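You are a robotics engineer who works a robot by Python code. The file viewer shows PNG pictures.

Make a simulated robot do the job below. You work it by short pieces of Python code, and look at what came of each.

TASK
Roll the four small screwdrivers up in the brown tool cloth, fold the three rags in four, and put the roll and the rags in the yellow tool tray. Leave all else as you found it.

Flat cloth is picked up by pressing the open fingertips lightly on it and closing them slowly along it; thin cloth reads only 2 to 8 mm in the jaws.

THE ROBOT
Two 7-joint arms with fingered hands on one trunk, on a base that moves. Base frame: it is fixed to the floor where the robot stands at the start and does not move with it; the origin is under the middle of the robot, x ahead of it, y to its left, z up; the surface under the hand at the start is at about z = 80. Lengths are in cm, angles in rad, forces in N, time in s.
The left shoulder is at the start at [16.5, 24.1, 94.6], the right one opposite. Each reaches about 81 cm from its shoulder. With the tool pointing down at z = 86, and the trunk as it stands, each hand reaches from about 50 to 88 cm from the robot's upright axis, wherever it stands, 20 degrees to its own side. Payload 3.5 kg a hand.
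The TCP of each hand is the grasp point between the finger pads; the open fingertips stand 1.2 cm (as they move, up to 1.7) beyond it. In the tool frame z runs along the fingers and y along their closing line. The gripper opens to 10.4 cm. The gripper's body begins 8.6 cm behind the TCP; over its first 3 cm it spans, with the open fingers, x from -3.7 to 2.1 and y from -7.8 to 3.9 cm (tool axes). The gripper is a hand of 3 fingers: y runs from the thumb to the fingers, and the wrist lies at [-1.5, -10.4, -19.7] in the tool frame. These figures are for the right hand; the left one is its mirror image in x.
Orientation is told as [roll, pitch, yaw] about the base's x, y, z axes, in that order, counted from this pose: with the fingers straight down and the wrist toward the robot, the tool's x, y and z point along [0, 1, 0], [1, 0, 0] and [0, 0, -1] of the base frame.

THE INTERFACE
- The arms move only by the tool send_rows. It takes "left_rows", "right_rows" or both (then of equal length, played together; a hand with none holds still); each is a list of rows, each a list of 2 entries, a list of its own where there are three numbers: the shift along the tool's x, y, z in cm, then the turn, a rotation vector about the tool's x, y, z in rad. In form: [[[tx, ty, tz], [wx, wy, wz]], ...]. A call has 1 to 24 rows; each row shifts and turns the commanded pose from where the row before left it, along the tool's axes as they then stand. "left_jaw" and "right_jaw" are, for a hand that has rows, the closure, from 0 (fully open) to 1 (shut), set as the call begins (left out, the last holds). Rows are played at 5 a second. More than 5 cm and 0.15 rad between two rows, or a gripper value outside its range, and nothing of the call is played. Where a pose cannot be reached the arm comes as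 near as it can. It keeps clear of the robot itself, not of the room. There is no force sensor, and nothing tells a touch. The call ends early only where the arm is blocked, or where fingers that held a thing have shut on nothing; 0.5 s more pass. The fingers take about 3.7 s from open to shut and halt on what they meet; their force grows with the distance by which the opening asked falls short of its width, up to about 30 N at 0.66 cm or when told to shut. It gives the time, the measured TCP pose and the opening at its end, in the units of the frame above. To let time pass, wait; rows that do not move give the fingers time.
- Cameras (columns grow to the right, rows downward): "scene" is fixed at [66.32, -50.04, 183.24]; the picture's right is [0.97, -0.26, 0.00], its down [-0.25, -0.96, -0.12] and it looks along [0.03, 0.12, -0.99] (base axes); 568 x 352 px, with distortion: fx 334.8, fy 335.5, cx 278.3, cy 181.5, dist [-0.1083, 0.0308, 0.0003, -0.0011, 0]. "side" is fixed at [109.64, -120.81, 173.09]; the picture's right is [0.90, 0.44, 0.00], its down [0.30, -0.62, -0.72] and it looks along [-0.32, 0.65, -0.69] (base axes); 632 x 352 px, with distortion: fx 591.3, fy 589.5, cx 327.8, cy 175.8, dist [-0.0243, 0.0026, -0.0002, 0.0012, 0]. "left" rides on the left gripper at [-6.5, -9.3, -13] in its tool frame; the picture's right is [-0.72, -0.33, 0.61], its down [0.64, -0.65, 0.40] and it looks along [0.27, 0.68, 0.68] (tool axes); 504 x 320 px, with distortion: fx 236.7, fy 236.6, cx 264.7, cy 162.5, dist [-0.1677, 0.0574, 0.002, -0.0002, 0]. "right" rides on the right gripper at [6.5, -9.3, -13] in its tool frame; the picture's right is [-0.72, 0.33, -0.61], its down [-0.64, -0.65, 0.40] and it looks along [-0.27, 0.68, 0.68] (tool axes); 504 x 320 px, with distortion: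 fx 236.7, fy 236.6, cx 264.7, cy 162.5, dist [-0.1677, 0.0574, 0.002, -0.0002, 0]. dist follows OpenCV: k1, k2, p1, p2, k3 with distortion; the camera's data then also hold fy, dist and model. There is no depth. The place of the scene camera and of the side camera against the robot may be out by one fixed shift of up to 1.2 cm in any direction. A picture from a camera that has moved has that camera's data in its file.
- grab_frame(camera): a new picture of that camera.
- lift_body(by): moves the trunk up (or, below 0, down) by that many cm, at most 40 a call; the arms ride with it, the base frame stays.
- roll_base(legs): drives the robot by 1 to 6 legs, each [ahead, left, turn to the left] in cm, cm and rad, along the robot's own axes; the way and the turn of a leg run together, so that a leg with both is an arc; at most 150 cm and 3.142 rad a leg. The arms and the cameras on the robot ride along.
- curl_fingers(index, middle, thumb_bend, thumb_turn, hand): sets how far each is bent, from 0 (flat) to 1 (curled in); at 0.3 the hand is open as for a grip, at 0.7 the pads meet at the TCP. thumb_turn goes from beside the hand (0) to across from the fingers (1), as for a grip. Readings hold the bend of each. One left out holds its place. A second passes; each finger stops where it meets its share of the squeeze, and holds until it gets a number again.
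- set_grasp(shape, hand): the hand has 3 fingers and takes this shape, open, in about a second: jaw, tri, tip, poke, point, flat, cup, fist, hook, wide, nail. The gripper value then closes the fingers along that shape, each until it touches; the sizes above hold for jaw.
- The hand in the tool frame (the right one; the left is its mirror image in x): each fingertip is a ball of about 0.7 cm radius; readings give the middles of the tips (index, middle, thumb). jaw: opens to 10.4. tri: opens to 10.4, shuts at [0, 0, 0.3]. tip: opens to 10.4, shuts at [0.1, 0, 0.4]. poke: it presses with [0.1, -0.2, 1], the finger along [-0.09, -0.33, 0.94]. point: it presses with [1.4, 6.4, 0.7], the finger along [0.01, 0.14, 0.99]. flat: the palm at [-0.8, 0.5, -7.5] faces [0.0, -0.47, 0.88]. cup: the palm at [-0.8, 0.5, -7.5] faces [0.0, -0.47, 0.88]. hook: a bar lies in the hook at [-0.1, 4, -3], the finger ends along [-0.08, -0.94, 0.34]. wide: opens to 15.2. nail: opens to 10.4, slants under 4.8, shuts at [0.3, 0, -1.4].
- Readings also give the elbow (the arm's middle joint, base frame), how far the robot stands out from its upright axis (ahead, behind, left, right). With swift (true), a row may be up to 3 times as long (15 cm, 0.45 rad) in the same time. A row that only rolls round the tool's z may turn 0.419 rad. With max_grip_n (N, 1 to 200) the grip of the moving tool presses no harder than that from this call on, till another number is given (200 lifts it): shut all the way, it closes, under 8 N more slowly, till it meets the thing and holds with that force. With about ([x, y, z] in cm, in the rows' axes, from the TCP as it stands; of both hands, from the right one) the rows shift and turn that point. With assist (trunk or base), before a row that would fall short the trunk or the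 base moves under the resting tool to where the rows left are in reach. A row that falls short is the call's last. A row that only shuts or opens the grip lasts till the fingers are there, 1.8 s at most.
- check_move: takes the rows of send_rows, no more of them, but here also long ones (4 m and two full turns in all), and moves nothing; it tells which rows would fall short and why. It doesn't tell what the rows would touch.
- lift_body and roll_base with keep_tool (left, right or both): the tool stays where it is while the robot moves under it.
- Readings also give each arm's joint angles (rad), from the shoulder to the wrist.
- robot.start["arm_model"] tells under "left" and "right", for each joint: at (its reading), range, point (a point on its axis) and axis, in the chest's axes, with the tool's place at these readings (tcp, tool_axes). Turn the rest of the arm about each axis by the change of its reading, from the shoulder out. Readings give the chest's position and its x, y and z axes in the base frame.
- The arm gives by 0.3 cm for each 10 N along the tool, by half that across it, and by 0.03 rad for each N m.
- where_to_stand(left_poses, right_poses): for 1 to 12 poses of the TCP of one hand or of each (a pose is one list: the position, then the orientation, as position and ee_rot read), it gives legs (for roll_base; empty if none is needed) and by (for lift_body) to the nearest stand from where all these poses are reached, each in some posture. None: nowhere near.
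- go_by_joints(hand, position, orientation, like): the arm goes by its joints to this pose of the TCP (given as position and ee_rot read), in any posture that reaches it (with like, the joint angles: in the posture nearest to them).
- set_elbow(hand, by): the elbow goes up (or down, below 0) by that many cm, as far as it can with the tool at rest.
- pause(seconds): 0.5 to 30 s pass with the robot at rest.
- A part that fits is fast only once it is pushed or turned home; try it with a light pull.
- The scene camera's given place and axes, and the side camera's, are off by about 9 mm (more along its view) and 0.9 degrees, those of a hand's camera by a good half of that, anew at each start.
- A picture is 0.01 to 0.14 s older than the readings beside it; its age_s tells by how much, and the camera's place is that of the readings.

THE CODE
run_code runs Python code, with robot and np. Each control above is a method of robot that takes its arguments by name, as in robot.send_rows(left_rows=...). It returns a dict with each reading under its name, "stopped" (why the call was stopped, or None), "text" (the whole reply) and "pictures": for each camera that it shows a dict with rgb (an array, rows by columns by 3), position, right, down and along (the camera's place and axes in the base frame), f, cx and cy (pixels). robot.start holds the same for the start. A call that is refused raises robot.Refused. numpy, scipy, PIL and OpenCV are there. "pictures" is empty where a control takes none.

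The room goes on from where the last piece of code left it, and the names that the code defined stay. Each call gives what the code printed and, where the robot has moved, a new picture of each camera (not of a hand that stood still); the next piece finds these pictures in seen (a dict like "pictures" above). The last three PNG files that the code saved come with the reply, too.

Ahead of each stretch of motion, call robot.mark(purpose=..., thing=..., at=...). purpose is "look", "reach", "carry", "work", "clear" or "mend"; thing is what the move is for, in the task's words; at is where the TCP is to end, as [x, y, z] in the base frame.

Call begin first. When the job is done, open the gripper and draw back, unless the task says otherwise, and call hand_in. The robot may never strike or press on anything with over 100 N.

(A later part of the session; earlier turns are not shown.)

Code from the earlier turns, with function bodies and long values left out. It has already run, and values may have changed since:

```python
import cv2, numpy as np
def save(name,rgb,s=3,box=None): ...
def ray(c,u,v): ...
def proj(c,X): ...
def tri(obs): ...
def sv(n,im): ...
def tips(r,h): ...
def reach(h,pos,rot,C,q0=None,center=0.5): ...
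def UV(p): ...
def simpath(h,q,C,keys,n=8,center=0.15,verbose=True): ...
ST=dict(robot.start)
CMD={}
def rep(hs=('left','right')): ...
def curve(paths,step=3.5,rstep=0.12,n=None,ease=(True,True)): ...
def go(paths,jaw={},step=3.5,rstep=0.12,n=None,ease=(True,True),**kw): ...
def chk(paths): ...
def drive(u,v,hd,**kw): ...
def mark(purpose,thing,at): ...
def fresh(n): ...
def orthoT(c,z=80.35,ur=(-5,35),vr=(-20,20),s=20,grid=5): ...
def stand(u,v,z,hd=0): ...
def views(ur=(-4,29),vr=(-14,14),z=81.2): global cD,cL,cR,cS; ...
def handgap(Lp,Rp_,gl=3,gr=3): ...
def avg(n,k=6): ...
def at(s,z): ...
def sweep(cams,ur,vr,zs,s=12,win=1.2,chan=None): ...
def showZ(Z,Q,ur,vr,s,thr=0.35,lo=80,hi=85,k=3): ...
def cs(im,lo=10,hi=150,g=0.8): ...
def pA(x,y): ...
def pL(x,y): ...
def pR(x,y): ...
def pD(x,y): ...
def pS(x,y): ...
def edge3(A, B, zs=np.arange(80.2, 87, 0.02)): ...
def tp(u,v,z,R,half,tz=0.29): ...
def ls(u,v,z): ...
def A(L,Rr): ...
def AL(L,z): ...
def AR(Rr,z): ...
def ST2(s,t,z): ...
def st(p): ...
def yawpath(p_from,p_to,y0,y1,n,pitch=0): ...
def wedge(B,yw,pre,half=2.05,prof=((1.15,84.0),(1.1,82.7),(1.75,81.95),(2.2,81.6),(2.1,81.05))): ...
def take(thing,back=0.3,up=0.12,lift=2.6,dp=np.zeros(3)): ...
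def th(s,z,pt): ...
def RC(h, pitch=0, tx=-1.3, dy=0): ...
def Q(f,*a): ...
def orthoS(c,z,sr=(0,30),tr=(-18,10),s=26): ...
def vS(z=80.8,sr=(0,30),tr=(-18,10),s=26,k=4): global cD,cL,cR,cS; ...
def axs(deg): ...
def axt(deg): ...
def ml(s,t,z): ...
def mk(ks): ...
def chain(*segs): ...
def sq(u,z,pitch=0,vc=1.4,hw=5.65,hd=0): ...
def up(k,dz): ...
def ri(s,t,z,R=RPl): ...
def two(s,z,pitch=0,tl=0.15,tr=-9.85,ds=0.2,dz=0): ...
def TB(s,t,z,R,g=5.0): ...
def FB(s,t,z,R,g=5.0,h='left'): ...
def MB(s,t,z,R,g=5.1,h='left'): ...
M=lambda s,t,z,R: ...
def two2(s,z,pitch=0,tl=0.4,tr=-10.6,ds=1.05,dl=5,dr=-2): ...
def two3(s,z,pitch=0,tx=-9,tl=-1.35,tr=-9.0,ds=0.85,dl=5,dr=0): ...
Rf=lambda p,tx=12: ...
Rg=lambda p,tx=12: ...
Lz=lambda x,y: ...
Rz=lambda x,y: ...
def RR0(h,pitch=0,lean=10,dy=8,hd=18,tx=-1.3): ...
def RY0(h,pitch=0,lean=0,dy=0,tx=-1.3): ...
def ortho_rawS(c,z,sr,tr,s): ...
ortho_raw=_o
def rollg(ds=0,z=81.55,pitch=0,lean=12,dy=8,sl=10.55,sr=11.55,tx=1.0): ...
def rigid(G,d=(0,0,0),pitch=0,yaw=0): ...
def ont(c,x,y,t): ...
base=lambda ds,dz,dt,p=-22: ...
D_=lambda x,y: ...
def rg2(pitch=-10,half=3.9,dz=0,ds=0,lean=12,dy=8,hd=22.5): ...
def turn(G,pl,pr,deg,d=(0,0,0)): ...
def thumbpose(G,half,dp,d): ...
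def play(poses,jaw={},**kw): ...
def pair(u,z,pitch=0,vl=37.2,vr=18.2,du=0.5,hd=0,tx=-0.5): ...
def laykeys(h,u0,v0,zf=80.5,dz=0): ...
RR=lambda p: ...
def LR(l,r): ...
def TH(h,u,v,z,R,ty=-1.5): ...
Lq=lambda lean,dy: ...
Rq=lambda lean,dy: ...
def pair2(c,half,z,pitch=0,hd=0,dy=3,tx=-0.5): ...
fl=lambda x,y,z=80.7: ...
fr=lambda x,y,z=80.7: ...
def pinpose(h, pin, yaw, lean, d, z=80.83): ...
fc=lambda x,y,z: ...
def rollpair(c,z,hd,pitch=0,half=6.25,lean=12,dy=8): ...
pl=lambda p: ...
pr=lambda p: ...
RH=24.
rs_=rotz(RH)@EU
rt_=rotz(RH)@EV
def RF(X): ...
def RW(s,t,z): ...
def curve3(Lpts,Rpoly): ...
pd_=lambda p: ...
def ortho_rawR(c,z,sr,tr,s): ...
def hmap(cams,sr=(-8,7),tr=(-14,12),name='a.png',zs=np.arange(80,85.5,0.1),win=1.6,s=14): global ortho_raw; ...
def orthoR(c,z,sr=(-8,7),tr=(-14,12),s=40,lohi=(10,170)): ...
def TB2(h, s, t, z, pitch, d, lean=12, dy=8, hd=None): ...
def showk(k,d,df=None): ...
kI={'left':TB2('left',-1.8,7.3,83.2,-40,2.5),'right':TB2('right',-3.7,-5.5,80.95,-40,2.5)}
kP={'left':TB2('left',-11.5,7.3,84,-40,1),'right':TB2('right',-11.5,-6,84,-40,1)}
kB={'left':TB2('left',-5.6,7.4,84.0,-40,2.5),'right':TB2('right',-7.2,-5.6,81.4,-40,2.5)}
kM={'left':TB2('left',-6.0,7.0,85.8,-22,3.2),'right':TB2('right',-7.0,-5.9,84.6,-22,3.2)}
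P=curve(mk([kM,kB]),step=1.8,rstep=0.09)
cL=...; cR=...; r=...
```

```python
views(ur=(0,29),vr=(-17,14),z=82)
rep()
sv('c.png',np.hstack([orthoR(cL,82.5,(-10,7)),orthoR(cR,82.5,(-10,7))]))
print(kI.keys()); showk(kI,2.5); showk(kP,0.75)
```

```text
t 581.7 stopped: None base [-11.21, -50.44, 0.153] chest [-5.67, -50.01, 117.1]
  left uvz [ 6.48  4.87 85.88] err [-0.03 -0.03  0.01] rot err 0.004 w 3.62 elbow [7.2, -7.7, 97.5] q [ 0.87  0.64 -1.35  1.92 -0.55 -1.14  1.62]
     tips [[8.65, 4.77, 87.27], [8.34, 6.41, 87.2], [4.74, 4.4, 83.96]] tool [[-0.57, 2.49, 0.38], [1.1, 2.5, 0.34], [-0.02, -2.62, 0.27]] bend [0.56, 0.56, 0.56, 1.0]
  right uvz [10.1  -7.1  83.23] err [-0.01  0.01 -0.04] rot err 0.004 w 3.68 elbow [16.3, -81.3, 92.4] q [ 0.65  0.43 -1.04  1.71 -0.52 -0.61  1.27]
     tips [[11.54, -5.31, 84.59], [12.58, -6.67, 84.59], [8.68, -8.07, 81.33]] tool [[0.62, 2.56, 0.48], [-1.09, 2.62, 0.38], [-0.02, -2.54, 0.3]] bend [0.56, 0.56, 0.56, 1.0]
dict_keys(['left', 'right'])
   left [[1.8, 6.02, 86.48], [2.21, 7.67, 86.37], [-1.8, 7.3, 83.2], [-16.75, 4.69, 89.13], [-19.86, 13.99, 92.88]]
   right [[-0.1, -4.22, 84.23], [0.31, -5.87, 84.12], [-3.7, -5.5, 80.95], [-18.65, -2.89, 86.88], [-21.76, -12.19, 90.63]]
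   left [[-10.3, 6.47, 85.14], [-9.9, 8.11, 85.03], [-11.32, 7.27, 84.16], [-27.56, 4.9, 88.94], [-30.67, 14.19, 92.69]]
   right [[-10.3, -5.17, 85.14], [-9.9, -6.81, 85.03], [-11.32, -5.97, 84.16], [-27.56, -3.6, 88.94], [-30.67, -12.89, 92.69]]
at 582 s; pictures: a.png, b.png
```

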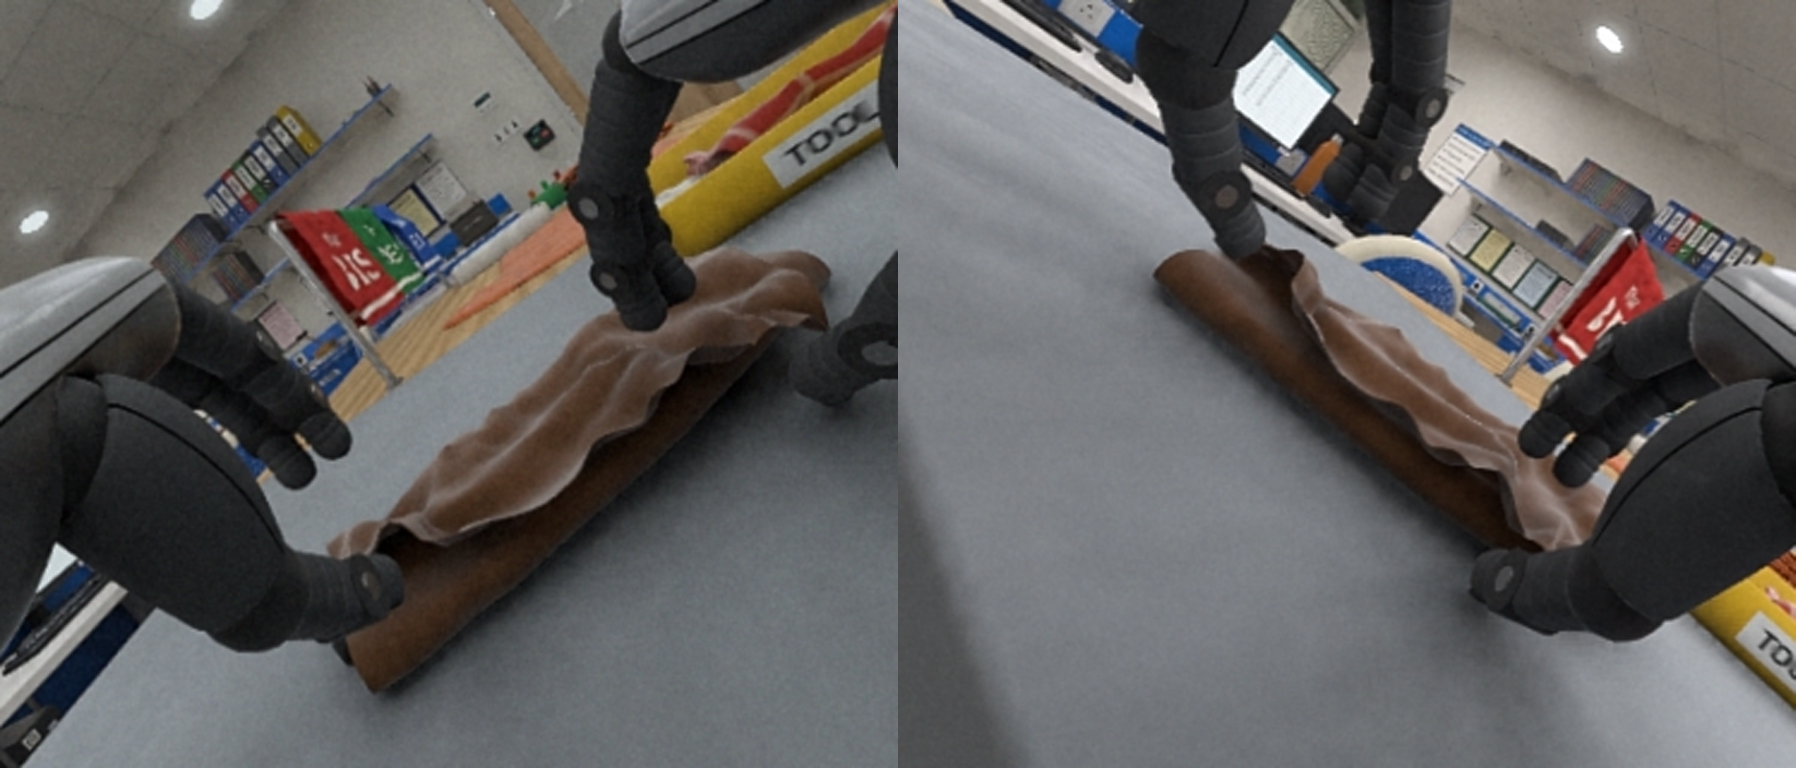

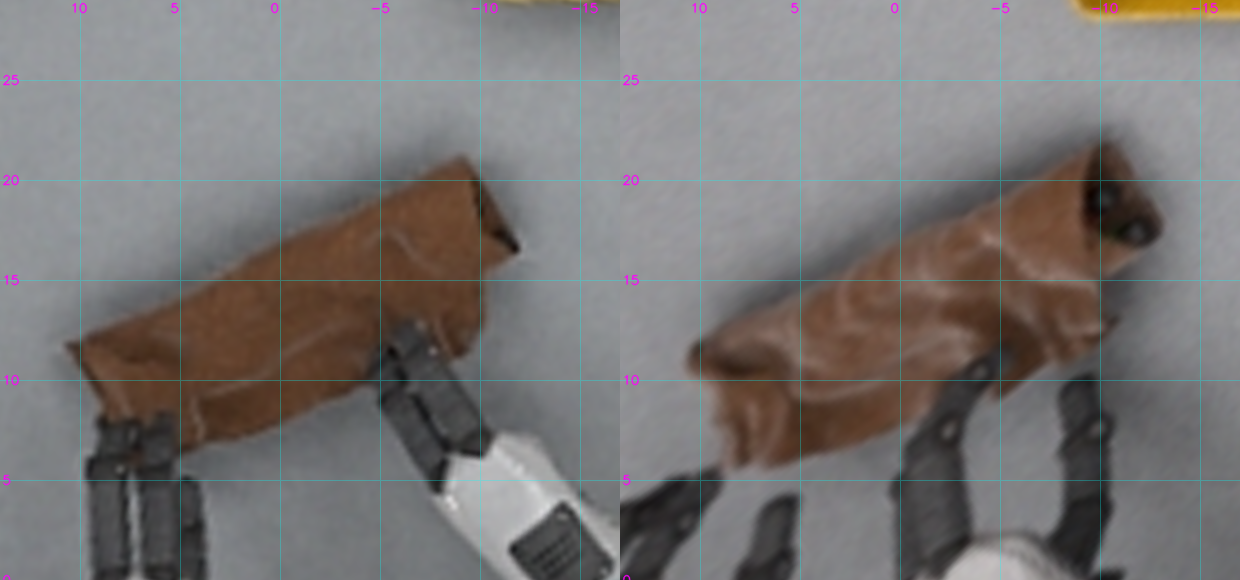

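```python
k1={'left':TB2('left',-3.8,7.3,83.35,-40,2.5),'right':TB2('right',-5.8,-5.5,80.97,-40,2.5)}
mark('reach','loose end of the brown tool cloth',kI['right'][0])
r=go(mk([k1,kI]),step=1.2)
rep()
cL=avg('left');cR=avg('right')
sv('a.png',np.hstack([cv2.resize(cs(cL['rgb'][120:320,180:504],5,170),None,fx=3,fy=3,interpolation=cv2.INTER_CUBIC),cv2.resize(cs(cR['rgb'][80:280,80:380],5,170),None,fx=3,fy=3,interpolation=cv2.INTER_CUBIC)]))
cS=fresh('scene');cD=fresh('side')
sv('b.png',np.hstack([orthoT(cS,82,(0,29),(-17,14)),orthoT(cD,82,(0,29),(-17,14))]))
```

```text
t 583.3 stopped: None base [-11.21, -50.44, 0.153] chest [-5.69, -50.01, 117.1]
  left uvz [10.02  6.36 85.09] err [0.01 0.01 0.02] rot err 0.004 w 3.62 elbow [8.4, -8.5, 97.8] q [ 0.9   0.6  -1.32  1.77 -0.53 -1.03  1.64]
     tips [[12.2, 6.27, 86.48], [11.89, 7.91, 86.41], [8.29, 5.9, 83.17]] tool [[-0.57, 2.49, 0.38], [1.1, 2.5, 0.34], [-0.02, -2.62, 0.27]] bend [0.56, 0.56, 0.56, 1.0]
  right uvz [13.22 -5.59 82.92] err [-0.04  0.01  0.1 ] rot err 0.004 w 3.6 elbow [17.9, -79.0, 92.9] q [ 0.72  0.36 -1.03  1.55 -0.49 -0.53  1.27]
     tips [[14.66, -3.8, 84.28], [15.7, -5.16, 84.28], [11.8, -6.56, 81.02]] tool [[0.62, 2.56, 0.48], [-1.09, 2.62, 0.38], [-0.02, -2.54, 0.3]] bend [0.56, 0.56, 0.56, 1.0]
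at 583 s; pictures: scene, right, left, side, a.png, b.png
```

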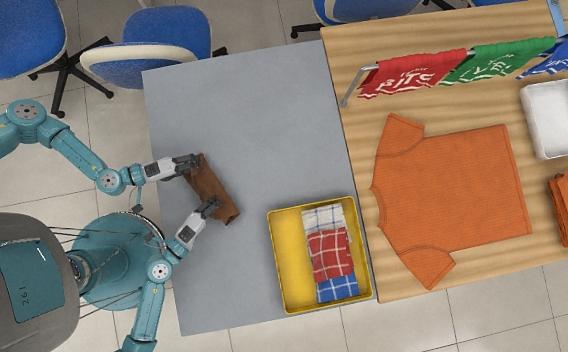

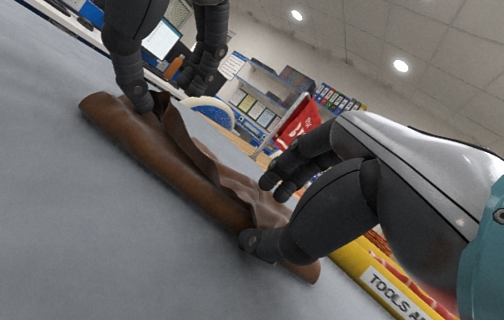

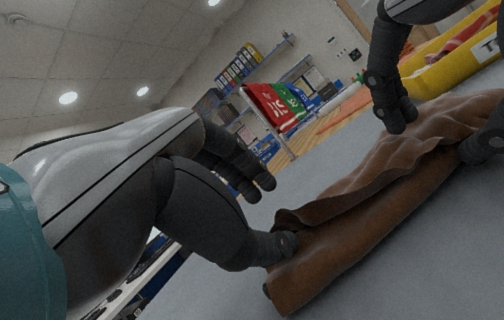

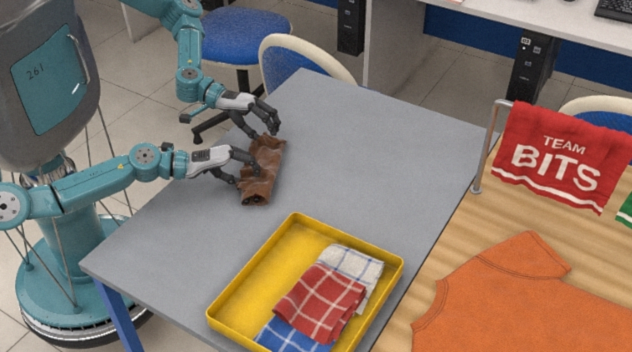

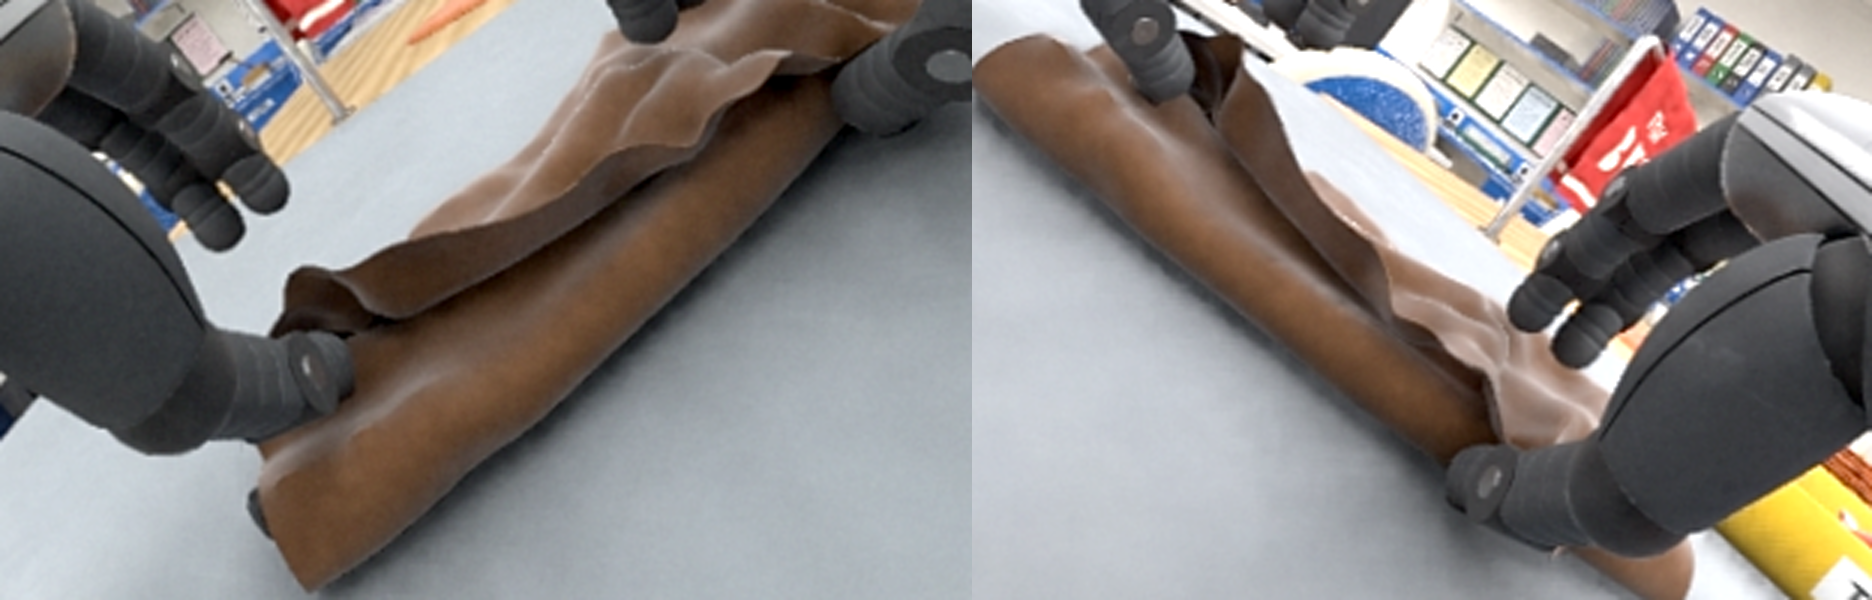

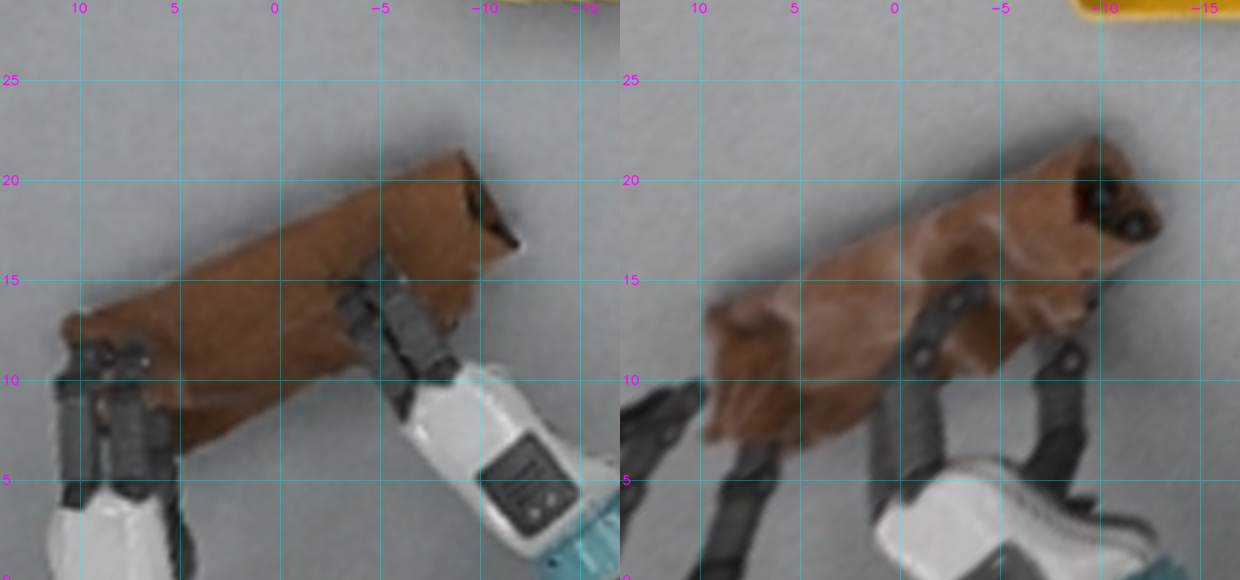

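```python
cL=avg('left',10);cR=avg('right',10)
save('a.png',cs(cL['rgb'],5,130),8,(240,180,400,300))
save('b.png',cs(cR['rgb'],5,170),8,(190,150,330,290))
save('c.png',cs(avg('side',10)['rgb'],5,170),10,(205,110,305,215))
```

```text
at 583 s; pictures: a.png, b.png, c.png
```

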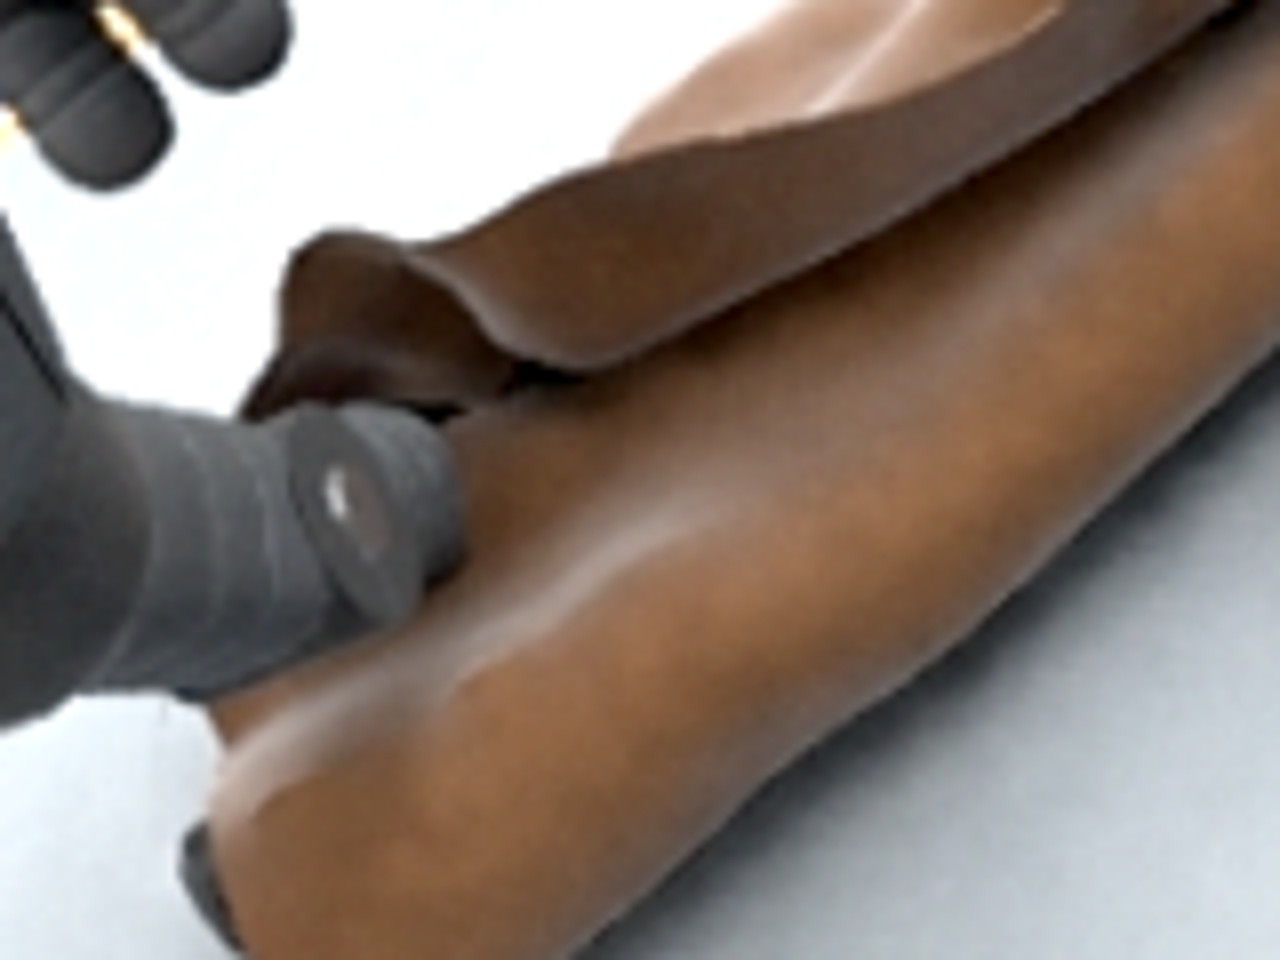

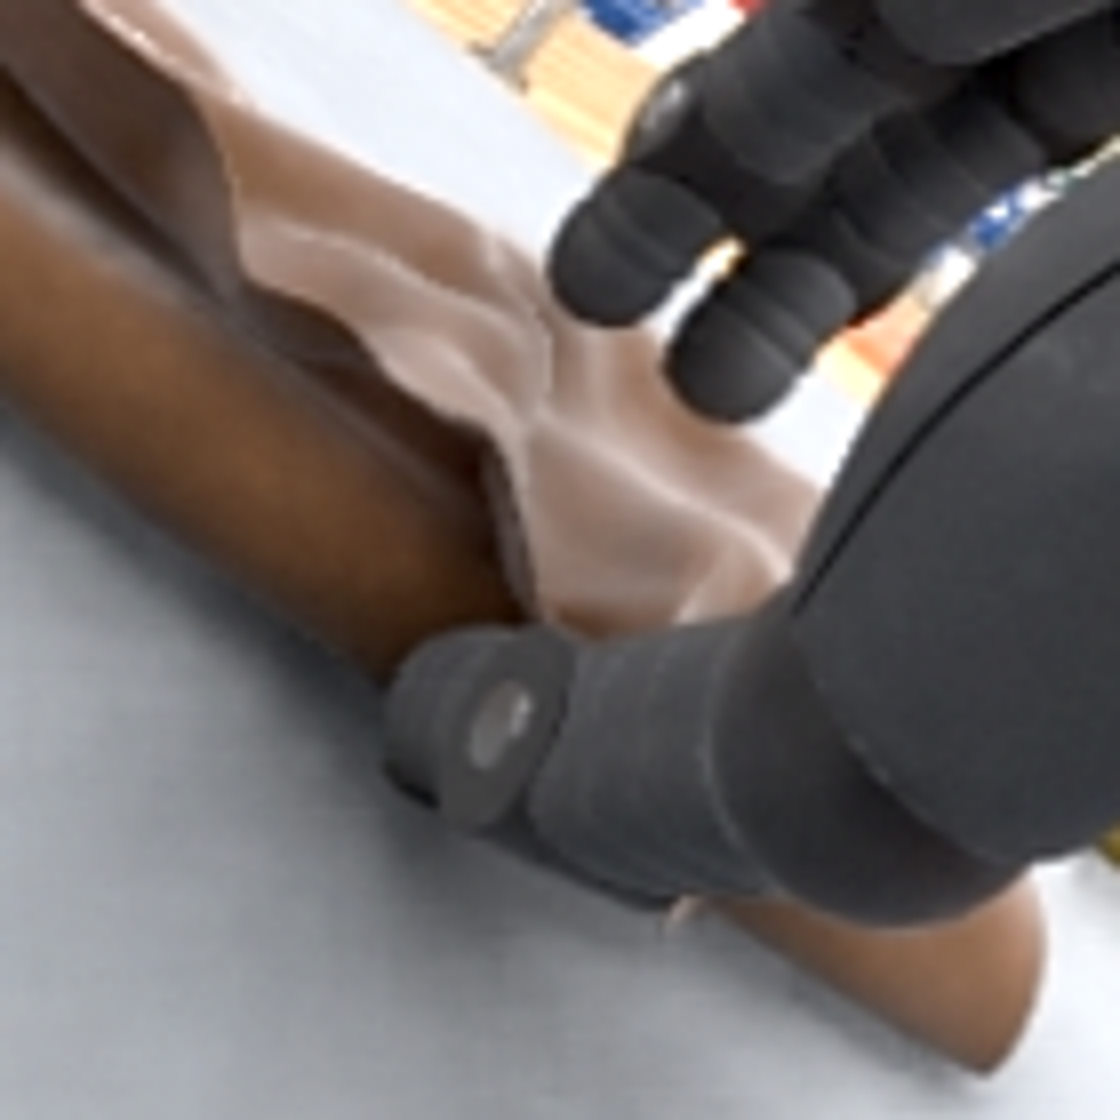

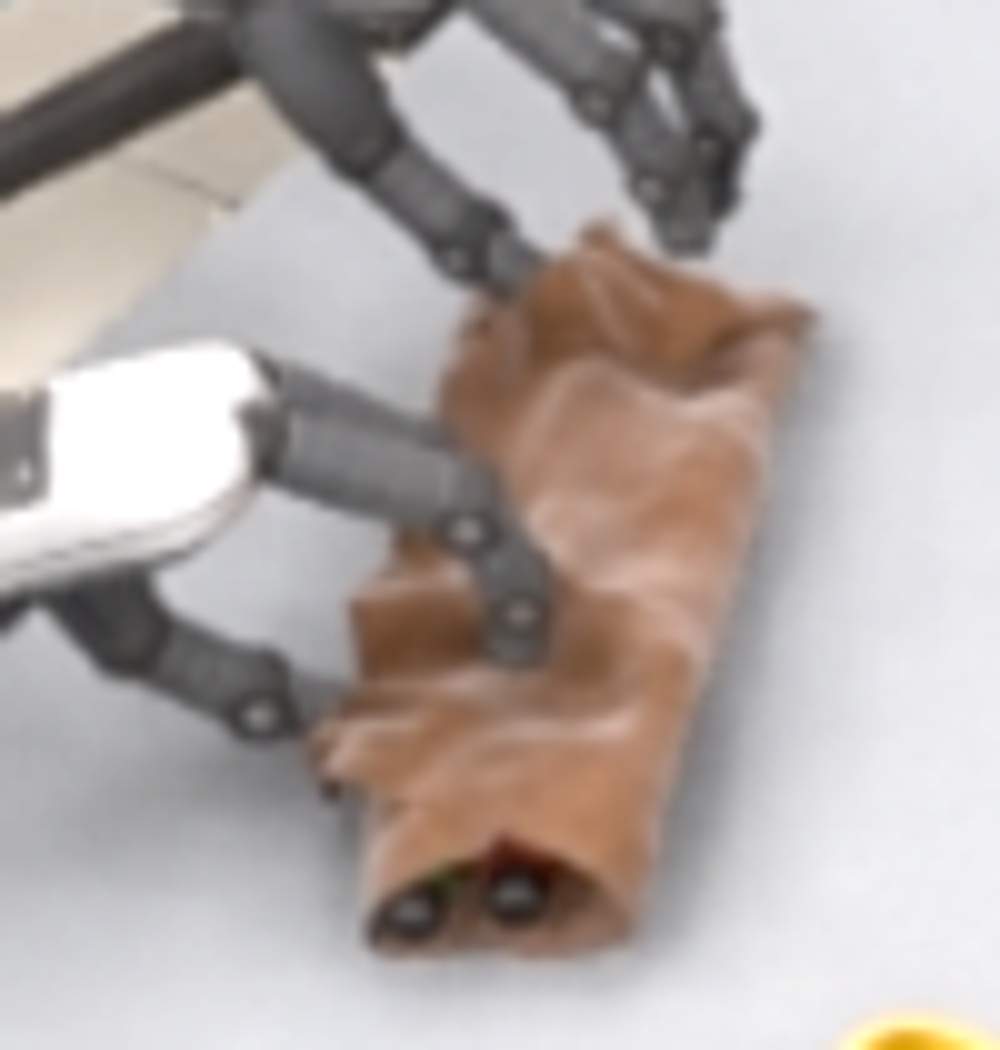

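```python
save('a.png',cs(cR['rgb'],5,150),10,(110,70,230,190))
save('b.png',cs(cL['rgb'],5,150),8,(350,100,504,220))
Z,Qq=hmap([cL,cR],sr=(-8,7),tr=(-14,12),name='c.png')
```

```text
at 583 s; pictures: a.png, b.png, c.png
```

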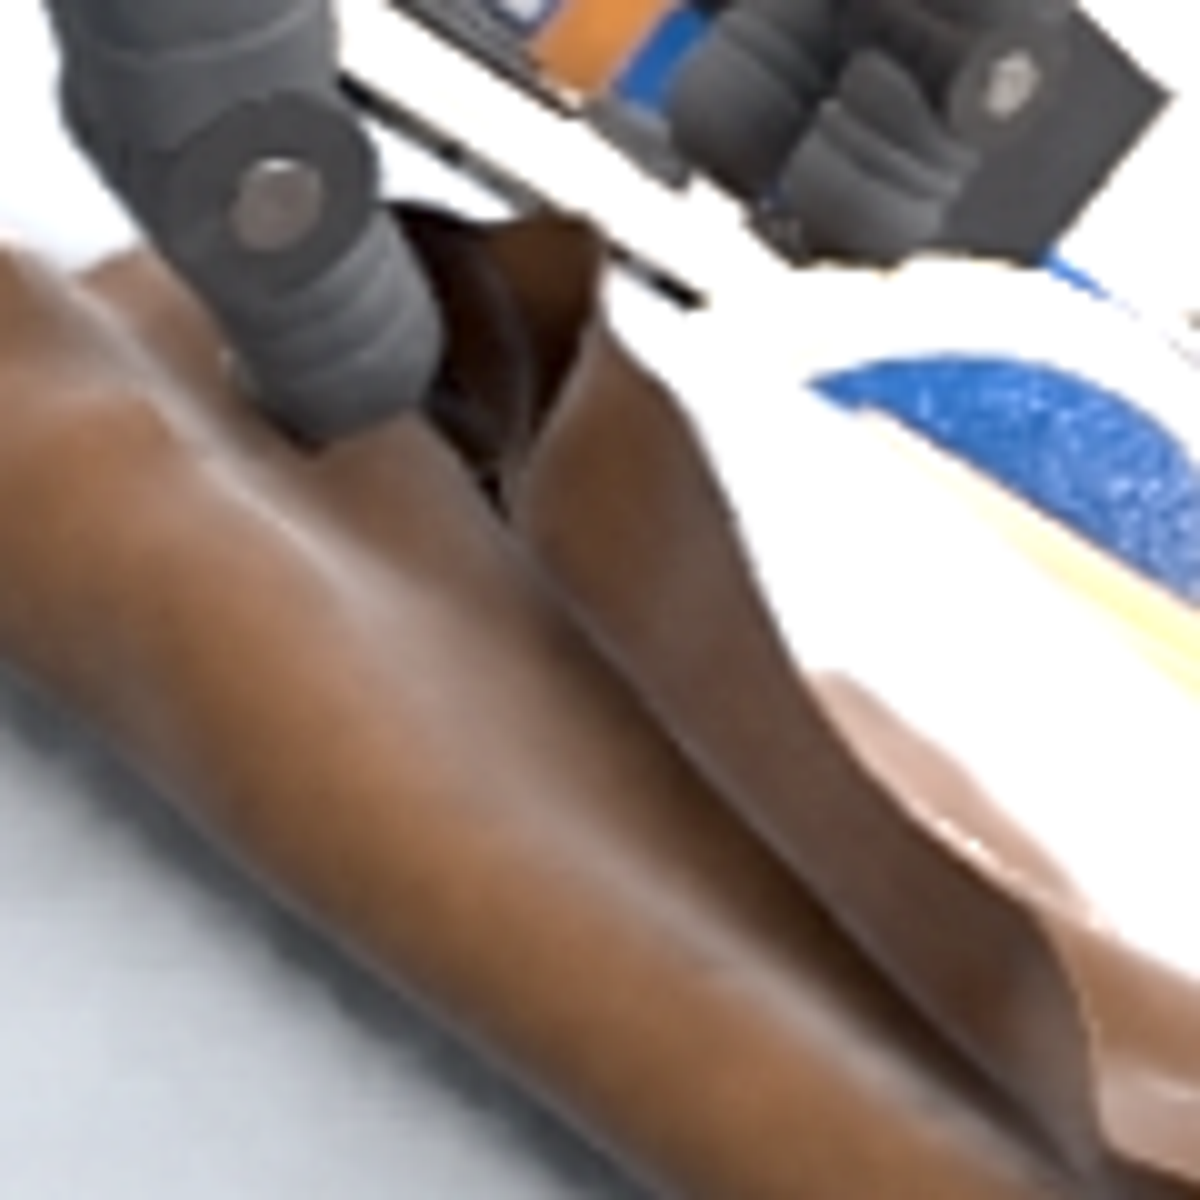

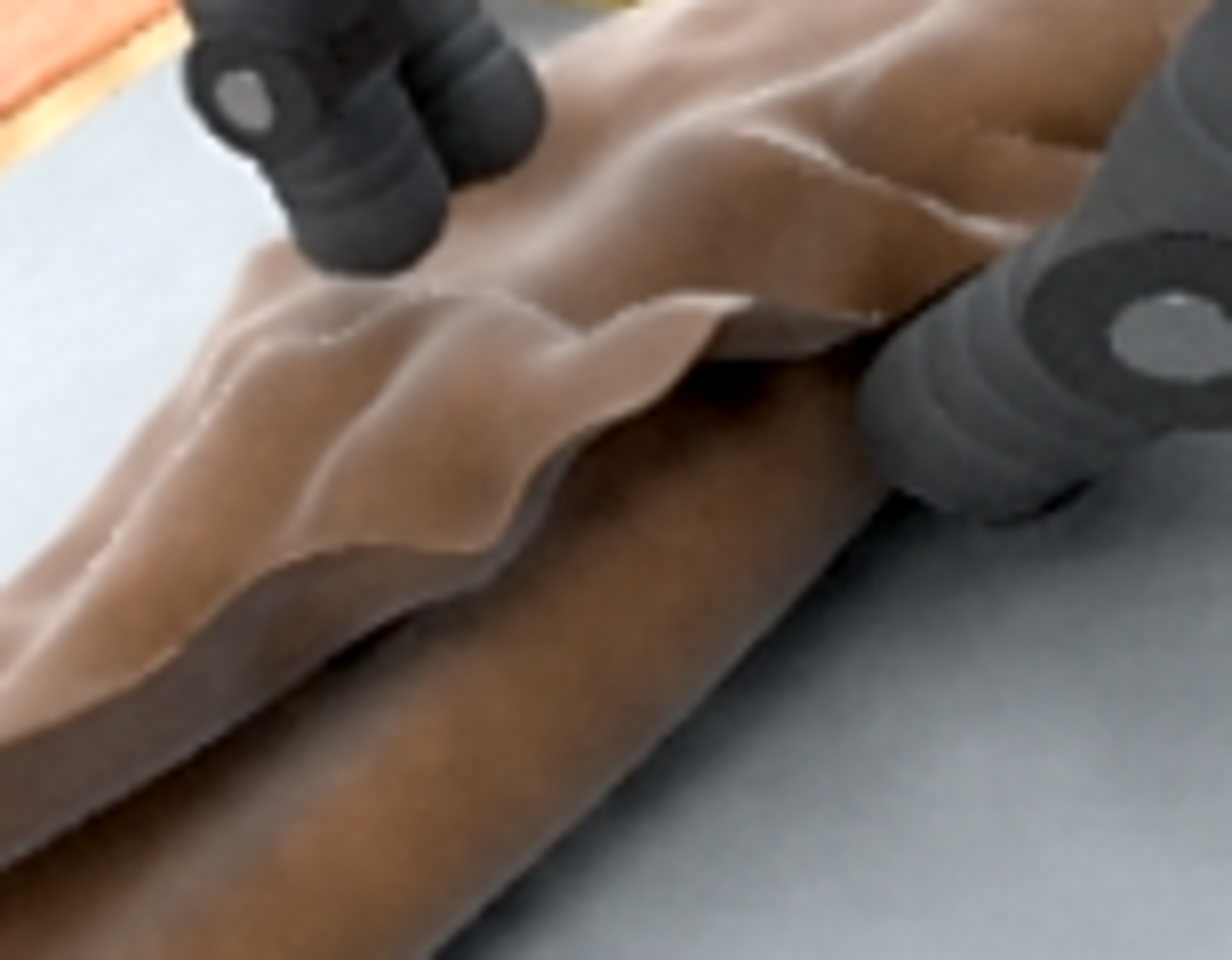

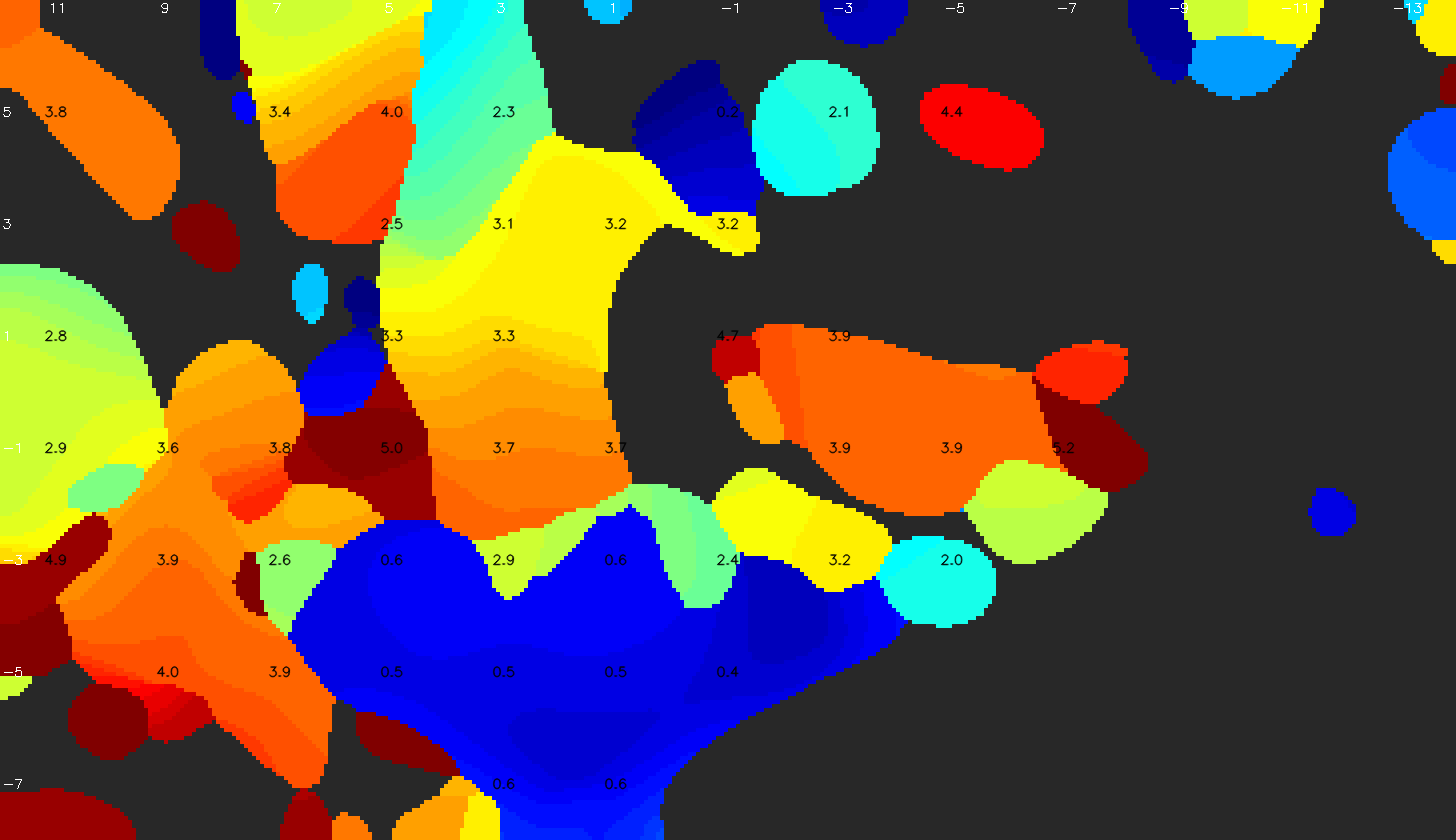

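```python
def pxb(box,s,x,y): return (box[0]+x/s-0.5,box[1]+y/s-0.5)
L1=lambda x,y:pxb((240,180),8,x,y); L2=lambda x,y:pxb((350,100),8,x,y)
R1=lambda x,y:pxb((110,70),10,x,y); R2=lambda x,y:pxb((190,150),8,x,y)
for nm,a,b in [('left arch top',L1(330,232),R1(570,210)),('crease top',L1(405,250),R1(605,320)),('valley',L1(560,362),R1(505,520)),('hump',L1(600,165),R1(690,410)),
  ('arch t1',L2(330,548),R1(1030,910)),('dip',L2(490,548),R2(245,280)),('small arch',L2(575,440),R2(350,330)),('peak r',L2(750,298),R2(500,430)),('dip r',L2(880,318),R2(540,600))]:
    X,e=tri([(cL,*a),(cR,*b)]);print(nm,RF(X),e)
```

```text
left arch top [-2.22  6.02 85.37] [0.04, 0.04]
crease top [-1.45  5.68 84.72] [0.04, 0.04]
valley [-1.55  5.28 83.09] [0.03, 0.03]
hump [-3.    4.03 84.81] [0.05, 0.05]
arch t1 [-4.41 -0.33 83.93] [0.02, 0.02]
dip [-3.79 -1.62 82.84] [0.03, 0.03]
small arch [-3.95 -2.56 83.12] [0.02, 0.02]
peak r [-4.52 -3.98 83.37] [0.05, 0.05]
dip r [-3.99 -5.19 82.3 ] [0.06, 0.06]
at 583 s; pictures: none, as the robot has not moved
```

```python
def curvematch(ca,pa,cb,pb,N=200):
    pb=np.array(pb,float);s=np.r_[0,np.cumsum(np.linalg.norm(np.diff(pb,axis=0),axis=1))];ss=np.linspace(0,s[-1],N)
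    B=np.c_[np.interp(ss,s,pb[:,0]),np.interp(ss,s,pb[:,1])]
    for a in pa:
        res=[tri([(ca,*a),(cb,*b)]) for b in B]
        o1,d1=ray(ca,*a);sg=[]
        for b in B:
            o2,d2=ray(cb,*b);n_=np.cross(d1,d2);sg.append((o2-o1)@n_/np.linalg.norm(n_))
        sg=np.array(sg);idx=np.where(np.sign(sg[1:])!=np.sign(sg[:-1]))[0]
        print(np.round(a,1),[RF(res[i][0]).tolist() for i in idx] or ('none',RF(res[np.abs(sg).argmin()][0]).tolist(),round(np.abs(sg).min(),2)))
curvematch(cL,[L1(*p) for p in [(245,415),(262,385),(280,350),(282,290),(300,245),(350,230),(400,245),(450,240),(520,200)]],cR,[R1(*p) for p in [(385,205),(420,205),(470,228),(520,220),(570,208),(600,230),(605,320),(660,375),(700,440),(760,590)]])
print()
curvematch(cL,[L2(*p) for p in [(750,298),(800,310),(880,318),(930,295),(980,265),(1030,235)]],cR,[R2(*p) for p in [(420,400),(500,430),(520,470),(535,560),(545,610),(590,640),(680,620)]])
# where is the thumb in each picture
for h in ('left','right'):
    print(h,[RF(t).tolist() for t in tips(ST,h)])
print(robot.start['arm_model'].keys())
```

```text
[270.1 231.4] [[-1.61, 7.57, 84.44]]
[272.2 227.6] [[-1.72, 7.28, 84.59]]
[274.5 223.2] [[-1.46, 7.03, 84.65]]
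[274.8 215.8] [[-1.34, 6.71, 85.02]]
[277.  210.1] [[-1.52, 6.34, 85.28], [-0.47, 6.45, 85.0], [2.67, 6.82, 84.13], [7.61, 7.39, 82.78]]
[283.2 208.2] [[-2.4, 5.86, 85.37], [-1.63, 5.92, 85.16], [1.69, 6.22, 84.21], [4.87, 6.5, 83.31]]
[289.5 210.1] [[-3.4, 5.56, 85.34]]
[295.8 209.5] [[-4.13, 5.22, 85.38]]
[304.5 204.5] [[-5.01, 4.67, 85.58], [-3.76, 4.67, 85.18], [-3.12, 4.68, 84.96]]

[443.2 136.8] [[-4.74, -3.82, 83.42], [-3.63, -4.6, 82.87], [-1.03, -6.44, 81.55]]
[449.5 138.2] [[-5.57, -3.49, 83.55], [-3.38, -5.09, 82.39], [-2.28, -5.9, 81.81]]
[459.5 139.2] ('none', [-6.49, -3.25, 83.7], np.float64(0.08))
[465.8 136.4] ('none', [-6.95, -3.24, 83.84], np.float64(0.03))
[472.  132.6] [[-7.32, -3.29, 83.98], [-5.33, -4.99, 82.81], [-5.12, -5.16, 82.69]]
[478.2 128.9] [[-7.62, -3.39, 84.09], [-6.22, -4.62, 83.27], [-5.43, -5.33, 82.8]]
left [[1.82, 6.05, 86.48], [2.2, 7.68, 86.41], [-1.91, 7.31, 83.17]]
right [[-0.03, -4.15, 84.28], [0.37, -5.81, 84.28], [-3.76, -5.51, 81.02]]
dict_keys(['left', 'right'])
at 583 s; pictures: none, as the robot has not moved
```

```python
k1={'left':TB2('left',-1.65,7.1,83.4,-40,2.55),'right':TB2('right',-3.65,-5.4,82.0,-40,2.55)}
k2={'left':TB2('left',-1.3,6.9,83.6,-40,2.55),'right':TB2('right',-3.1,-5.2,82.9,-40,2.55)}
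mark('reach','loose end of the brown tool cloth',k2['right'][0])
r=go(mk([k1,k2]),step=0.8)
def look2():
    global cL,cR,cS,cD
    cL=avg('left');cR=avg('right')
    sv('a.png',np.hstack([cv2.resize(cs(cL['rgb'][100:320,180:504],5,160),None,fx=3,fy=3,interpolation=cv2.INTER_CUBIC),cv2.resize(cs(cR['rgb'][70:290,60:380],5,180),None,fx=3,fy=3,interpolation=cv2.INTER_CUBIC)]))
    cS=avg('scene');cD=avg('side')
    sv('b.png',np.hstack([cv2.resize(cs(cS['rgb'][135:240,150:255],5,190),None,fx=8,fy=8,interpolation=cv2.INTER_CUBIC),cv2.resize(cs(cD['rgb'][110:215,200:305],5,190),None,fx=8,fy=8,interpolation=cv2.INTER_CUBIC)]))
    for h in ('left','right'): print(h,ST[h+'_grip_width'],[RF(t).tolist() for t in tips(ST,h)])
look2()
```

```text
left 3.62 [[2.36, 5.67, 86.88], [2.74, 7.29, 86.81], [-1.36, 6.92, 83.57]]
right 3.54 [[0.68, -3.86, 86.15], [1.07, -5.52, 86.15], [-3.06, -5.22, 82.89]]
at 585 s; pictures: scene, right, left, side, a.png, b.png
```

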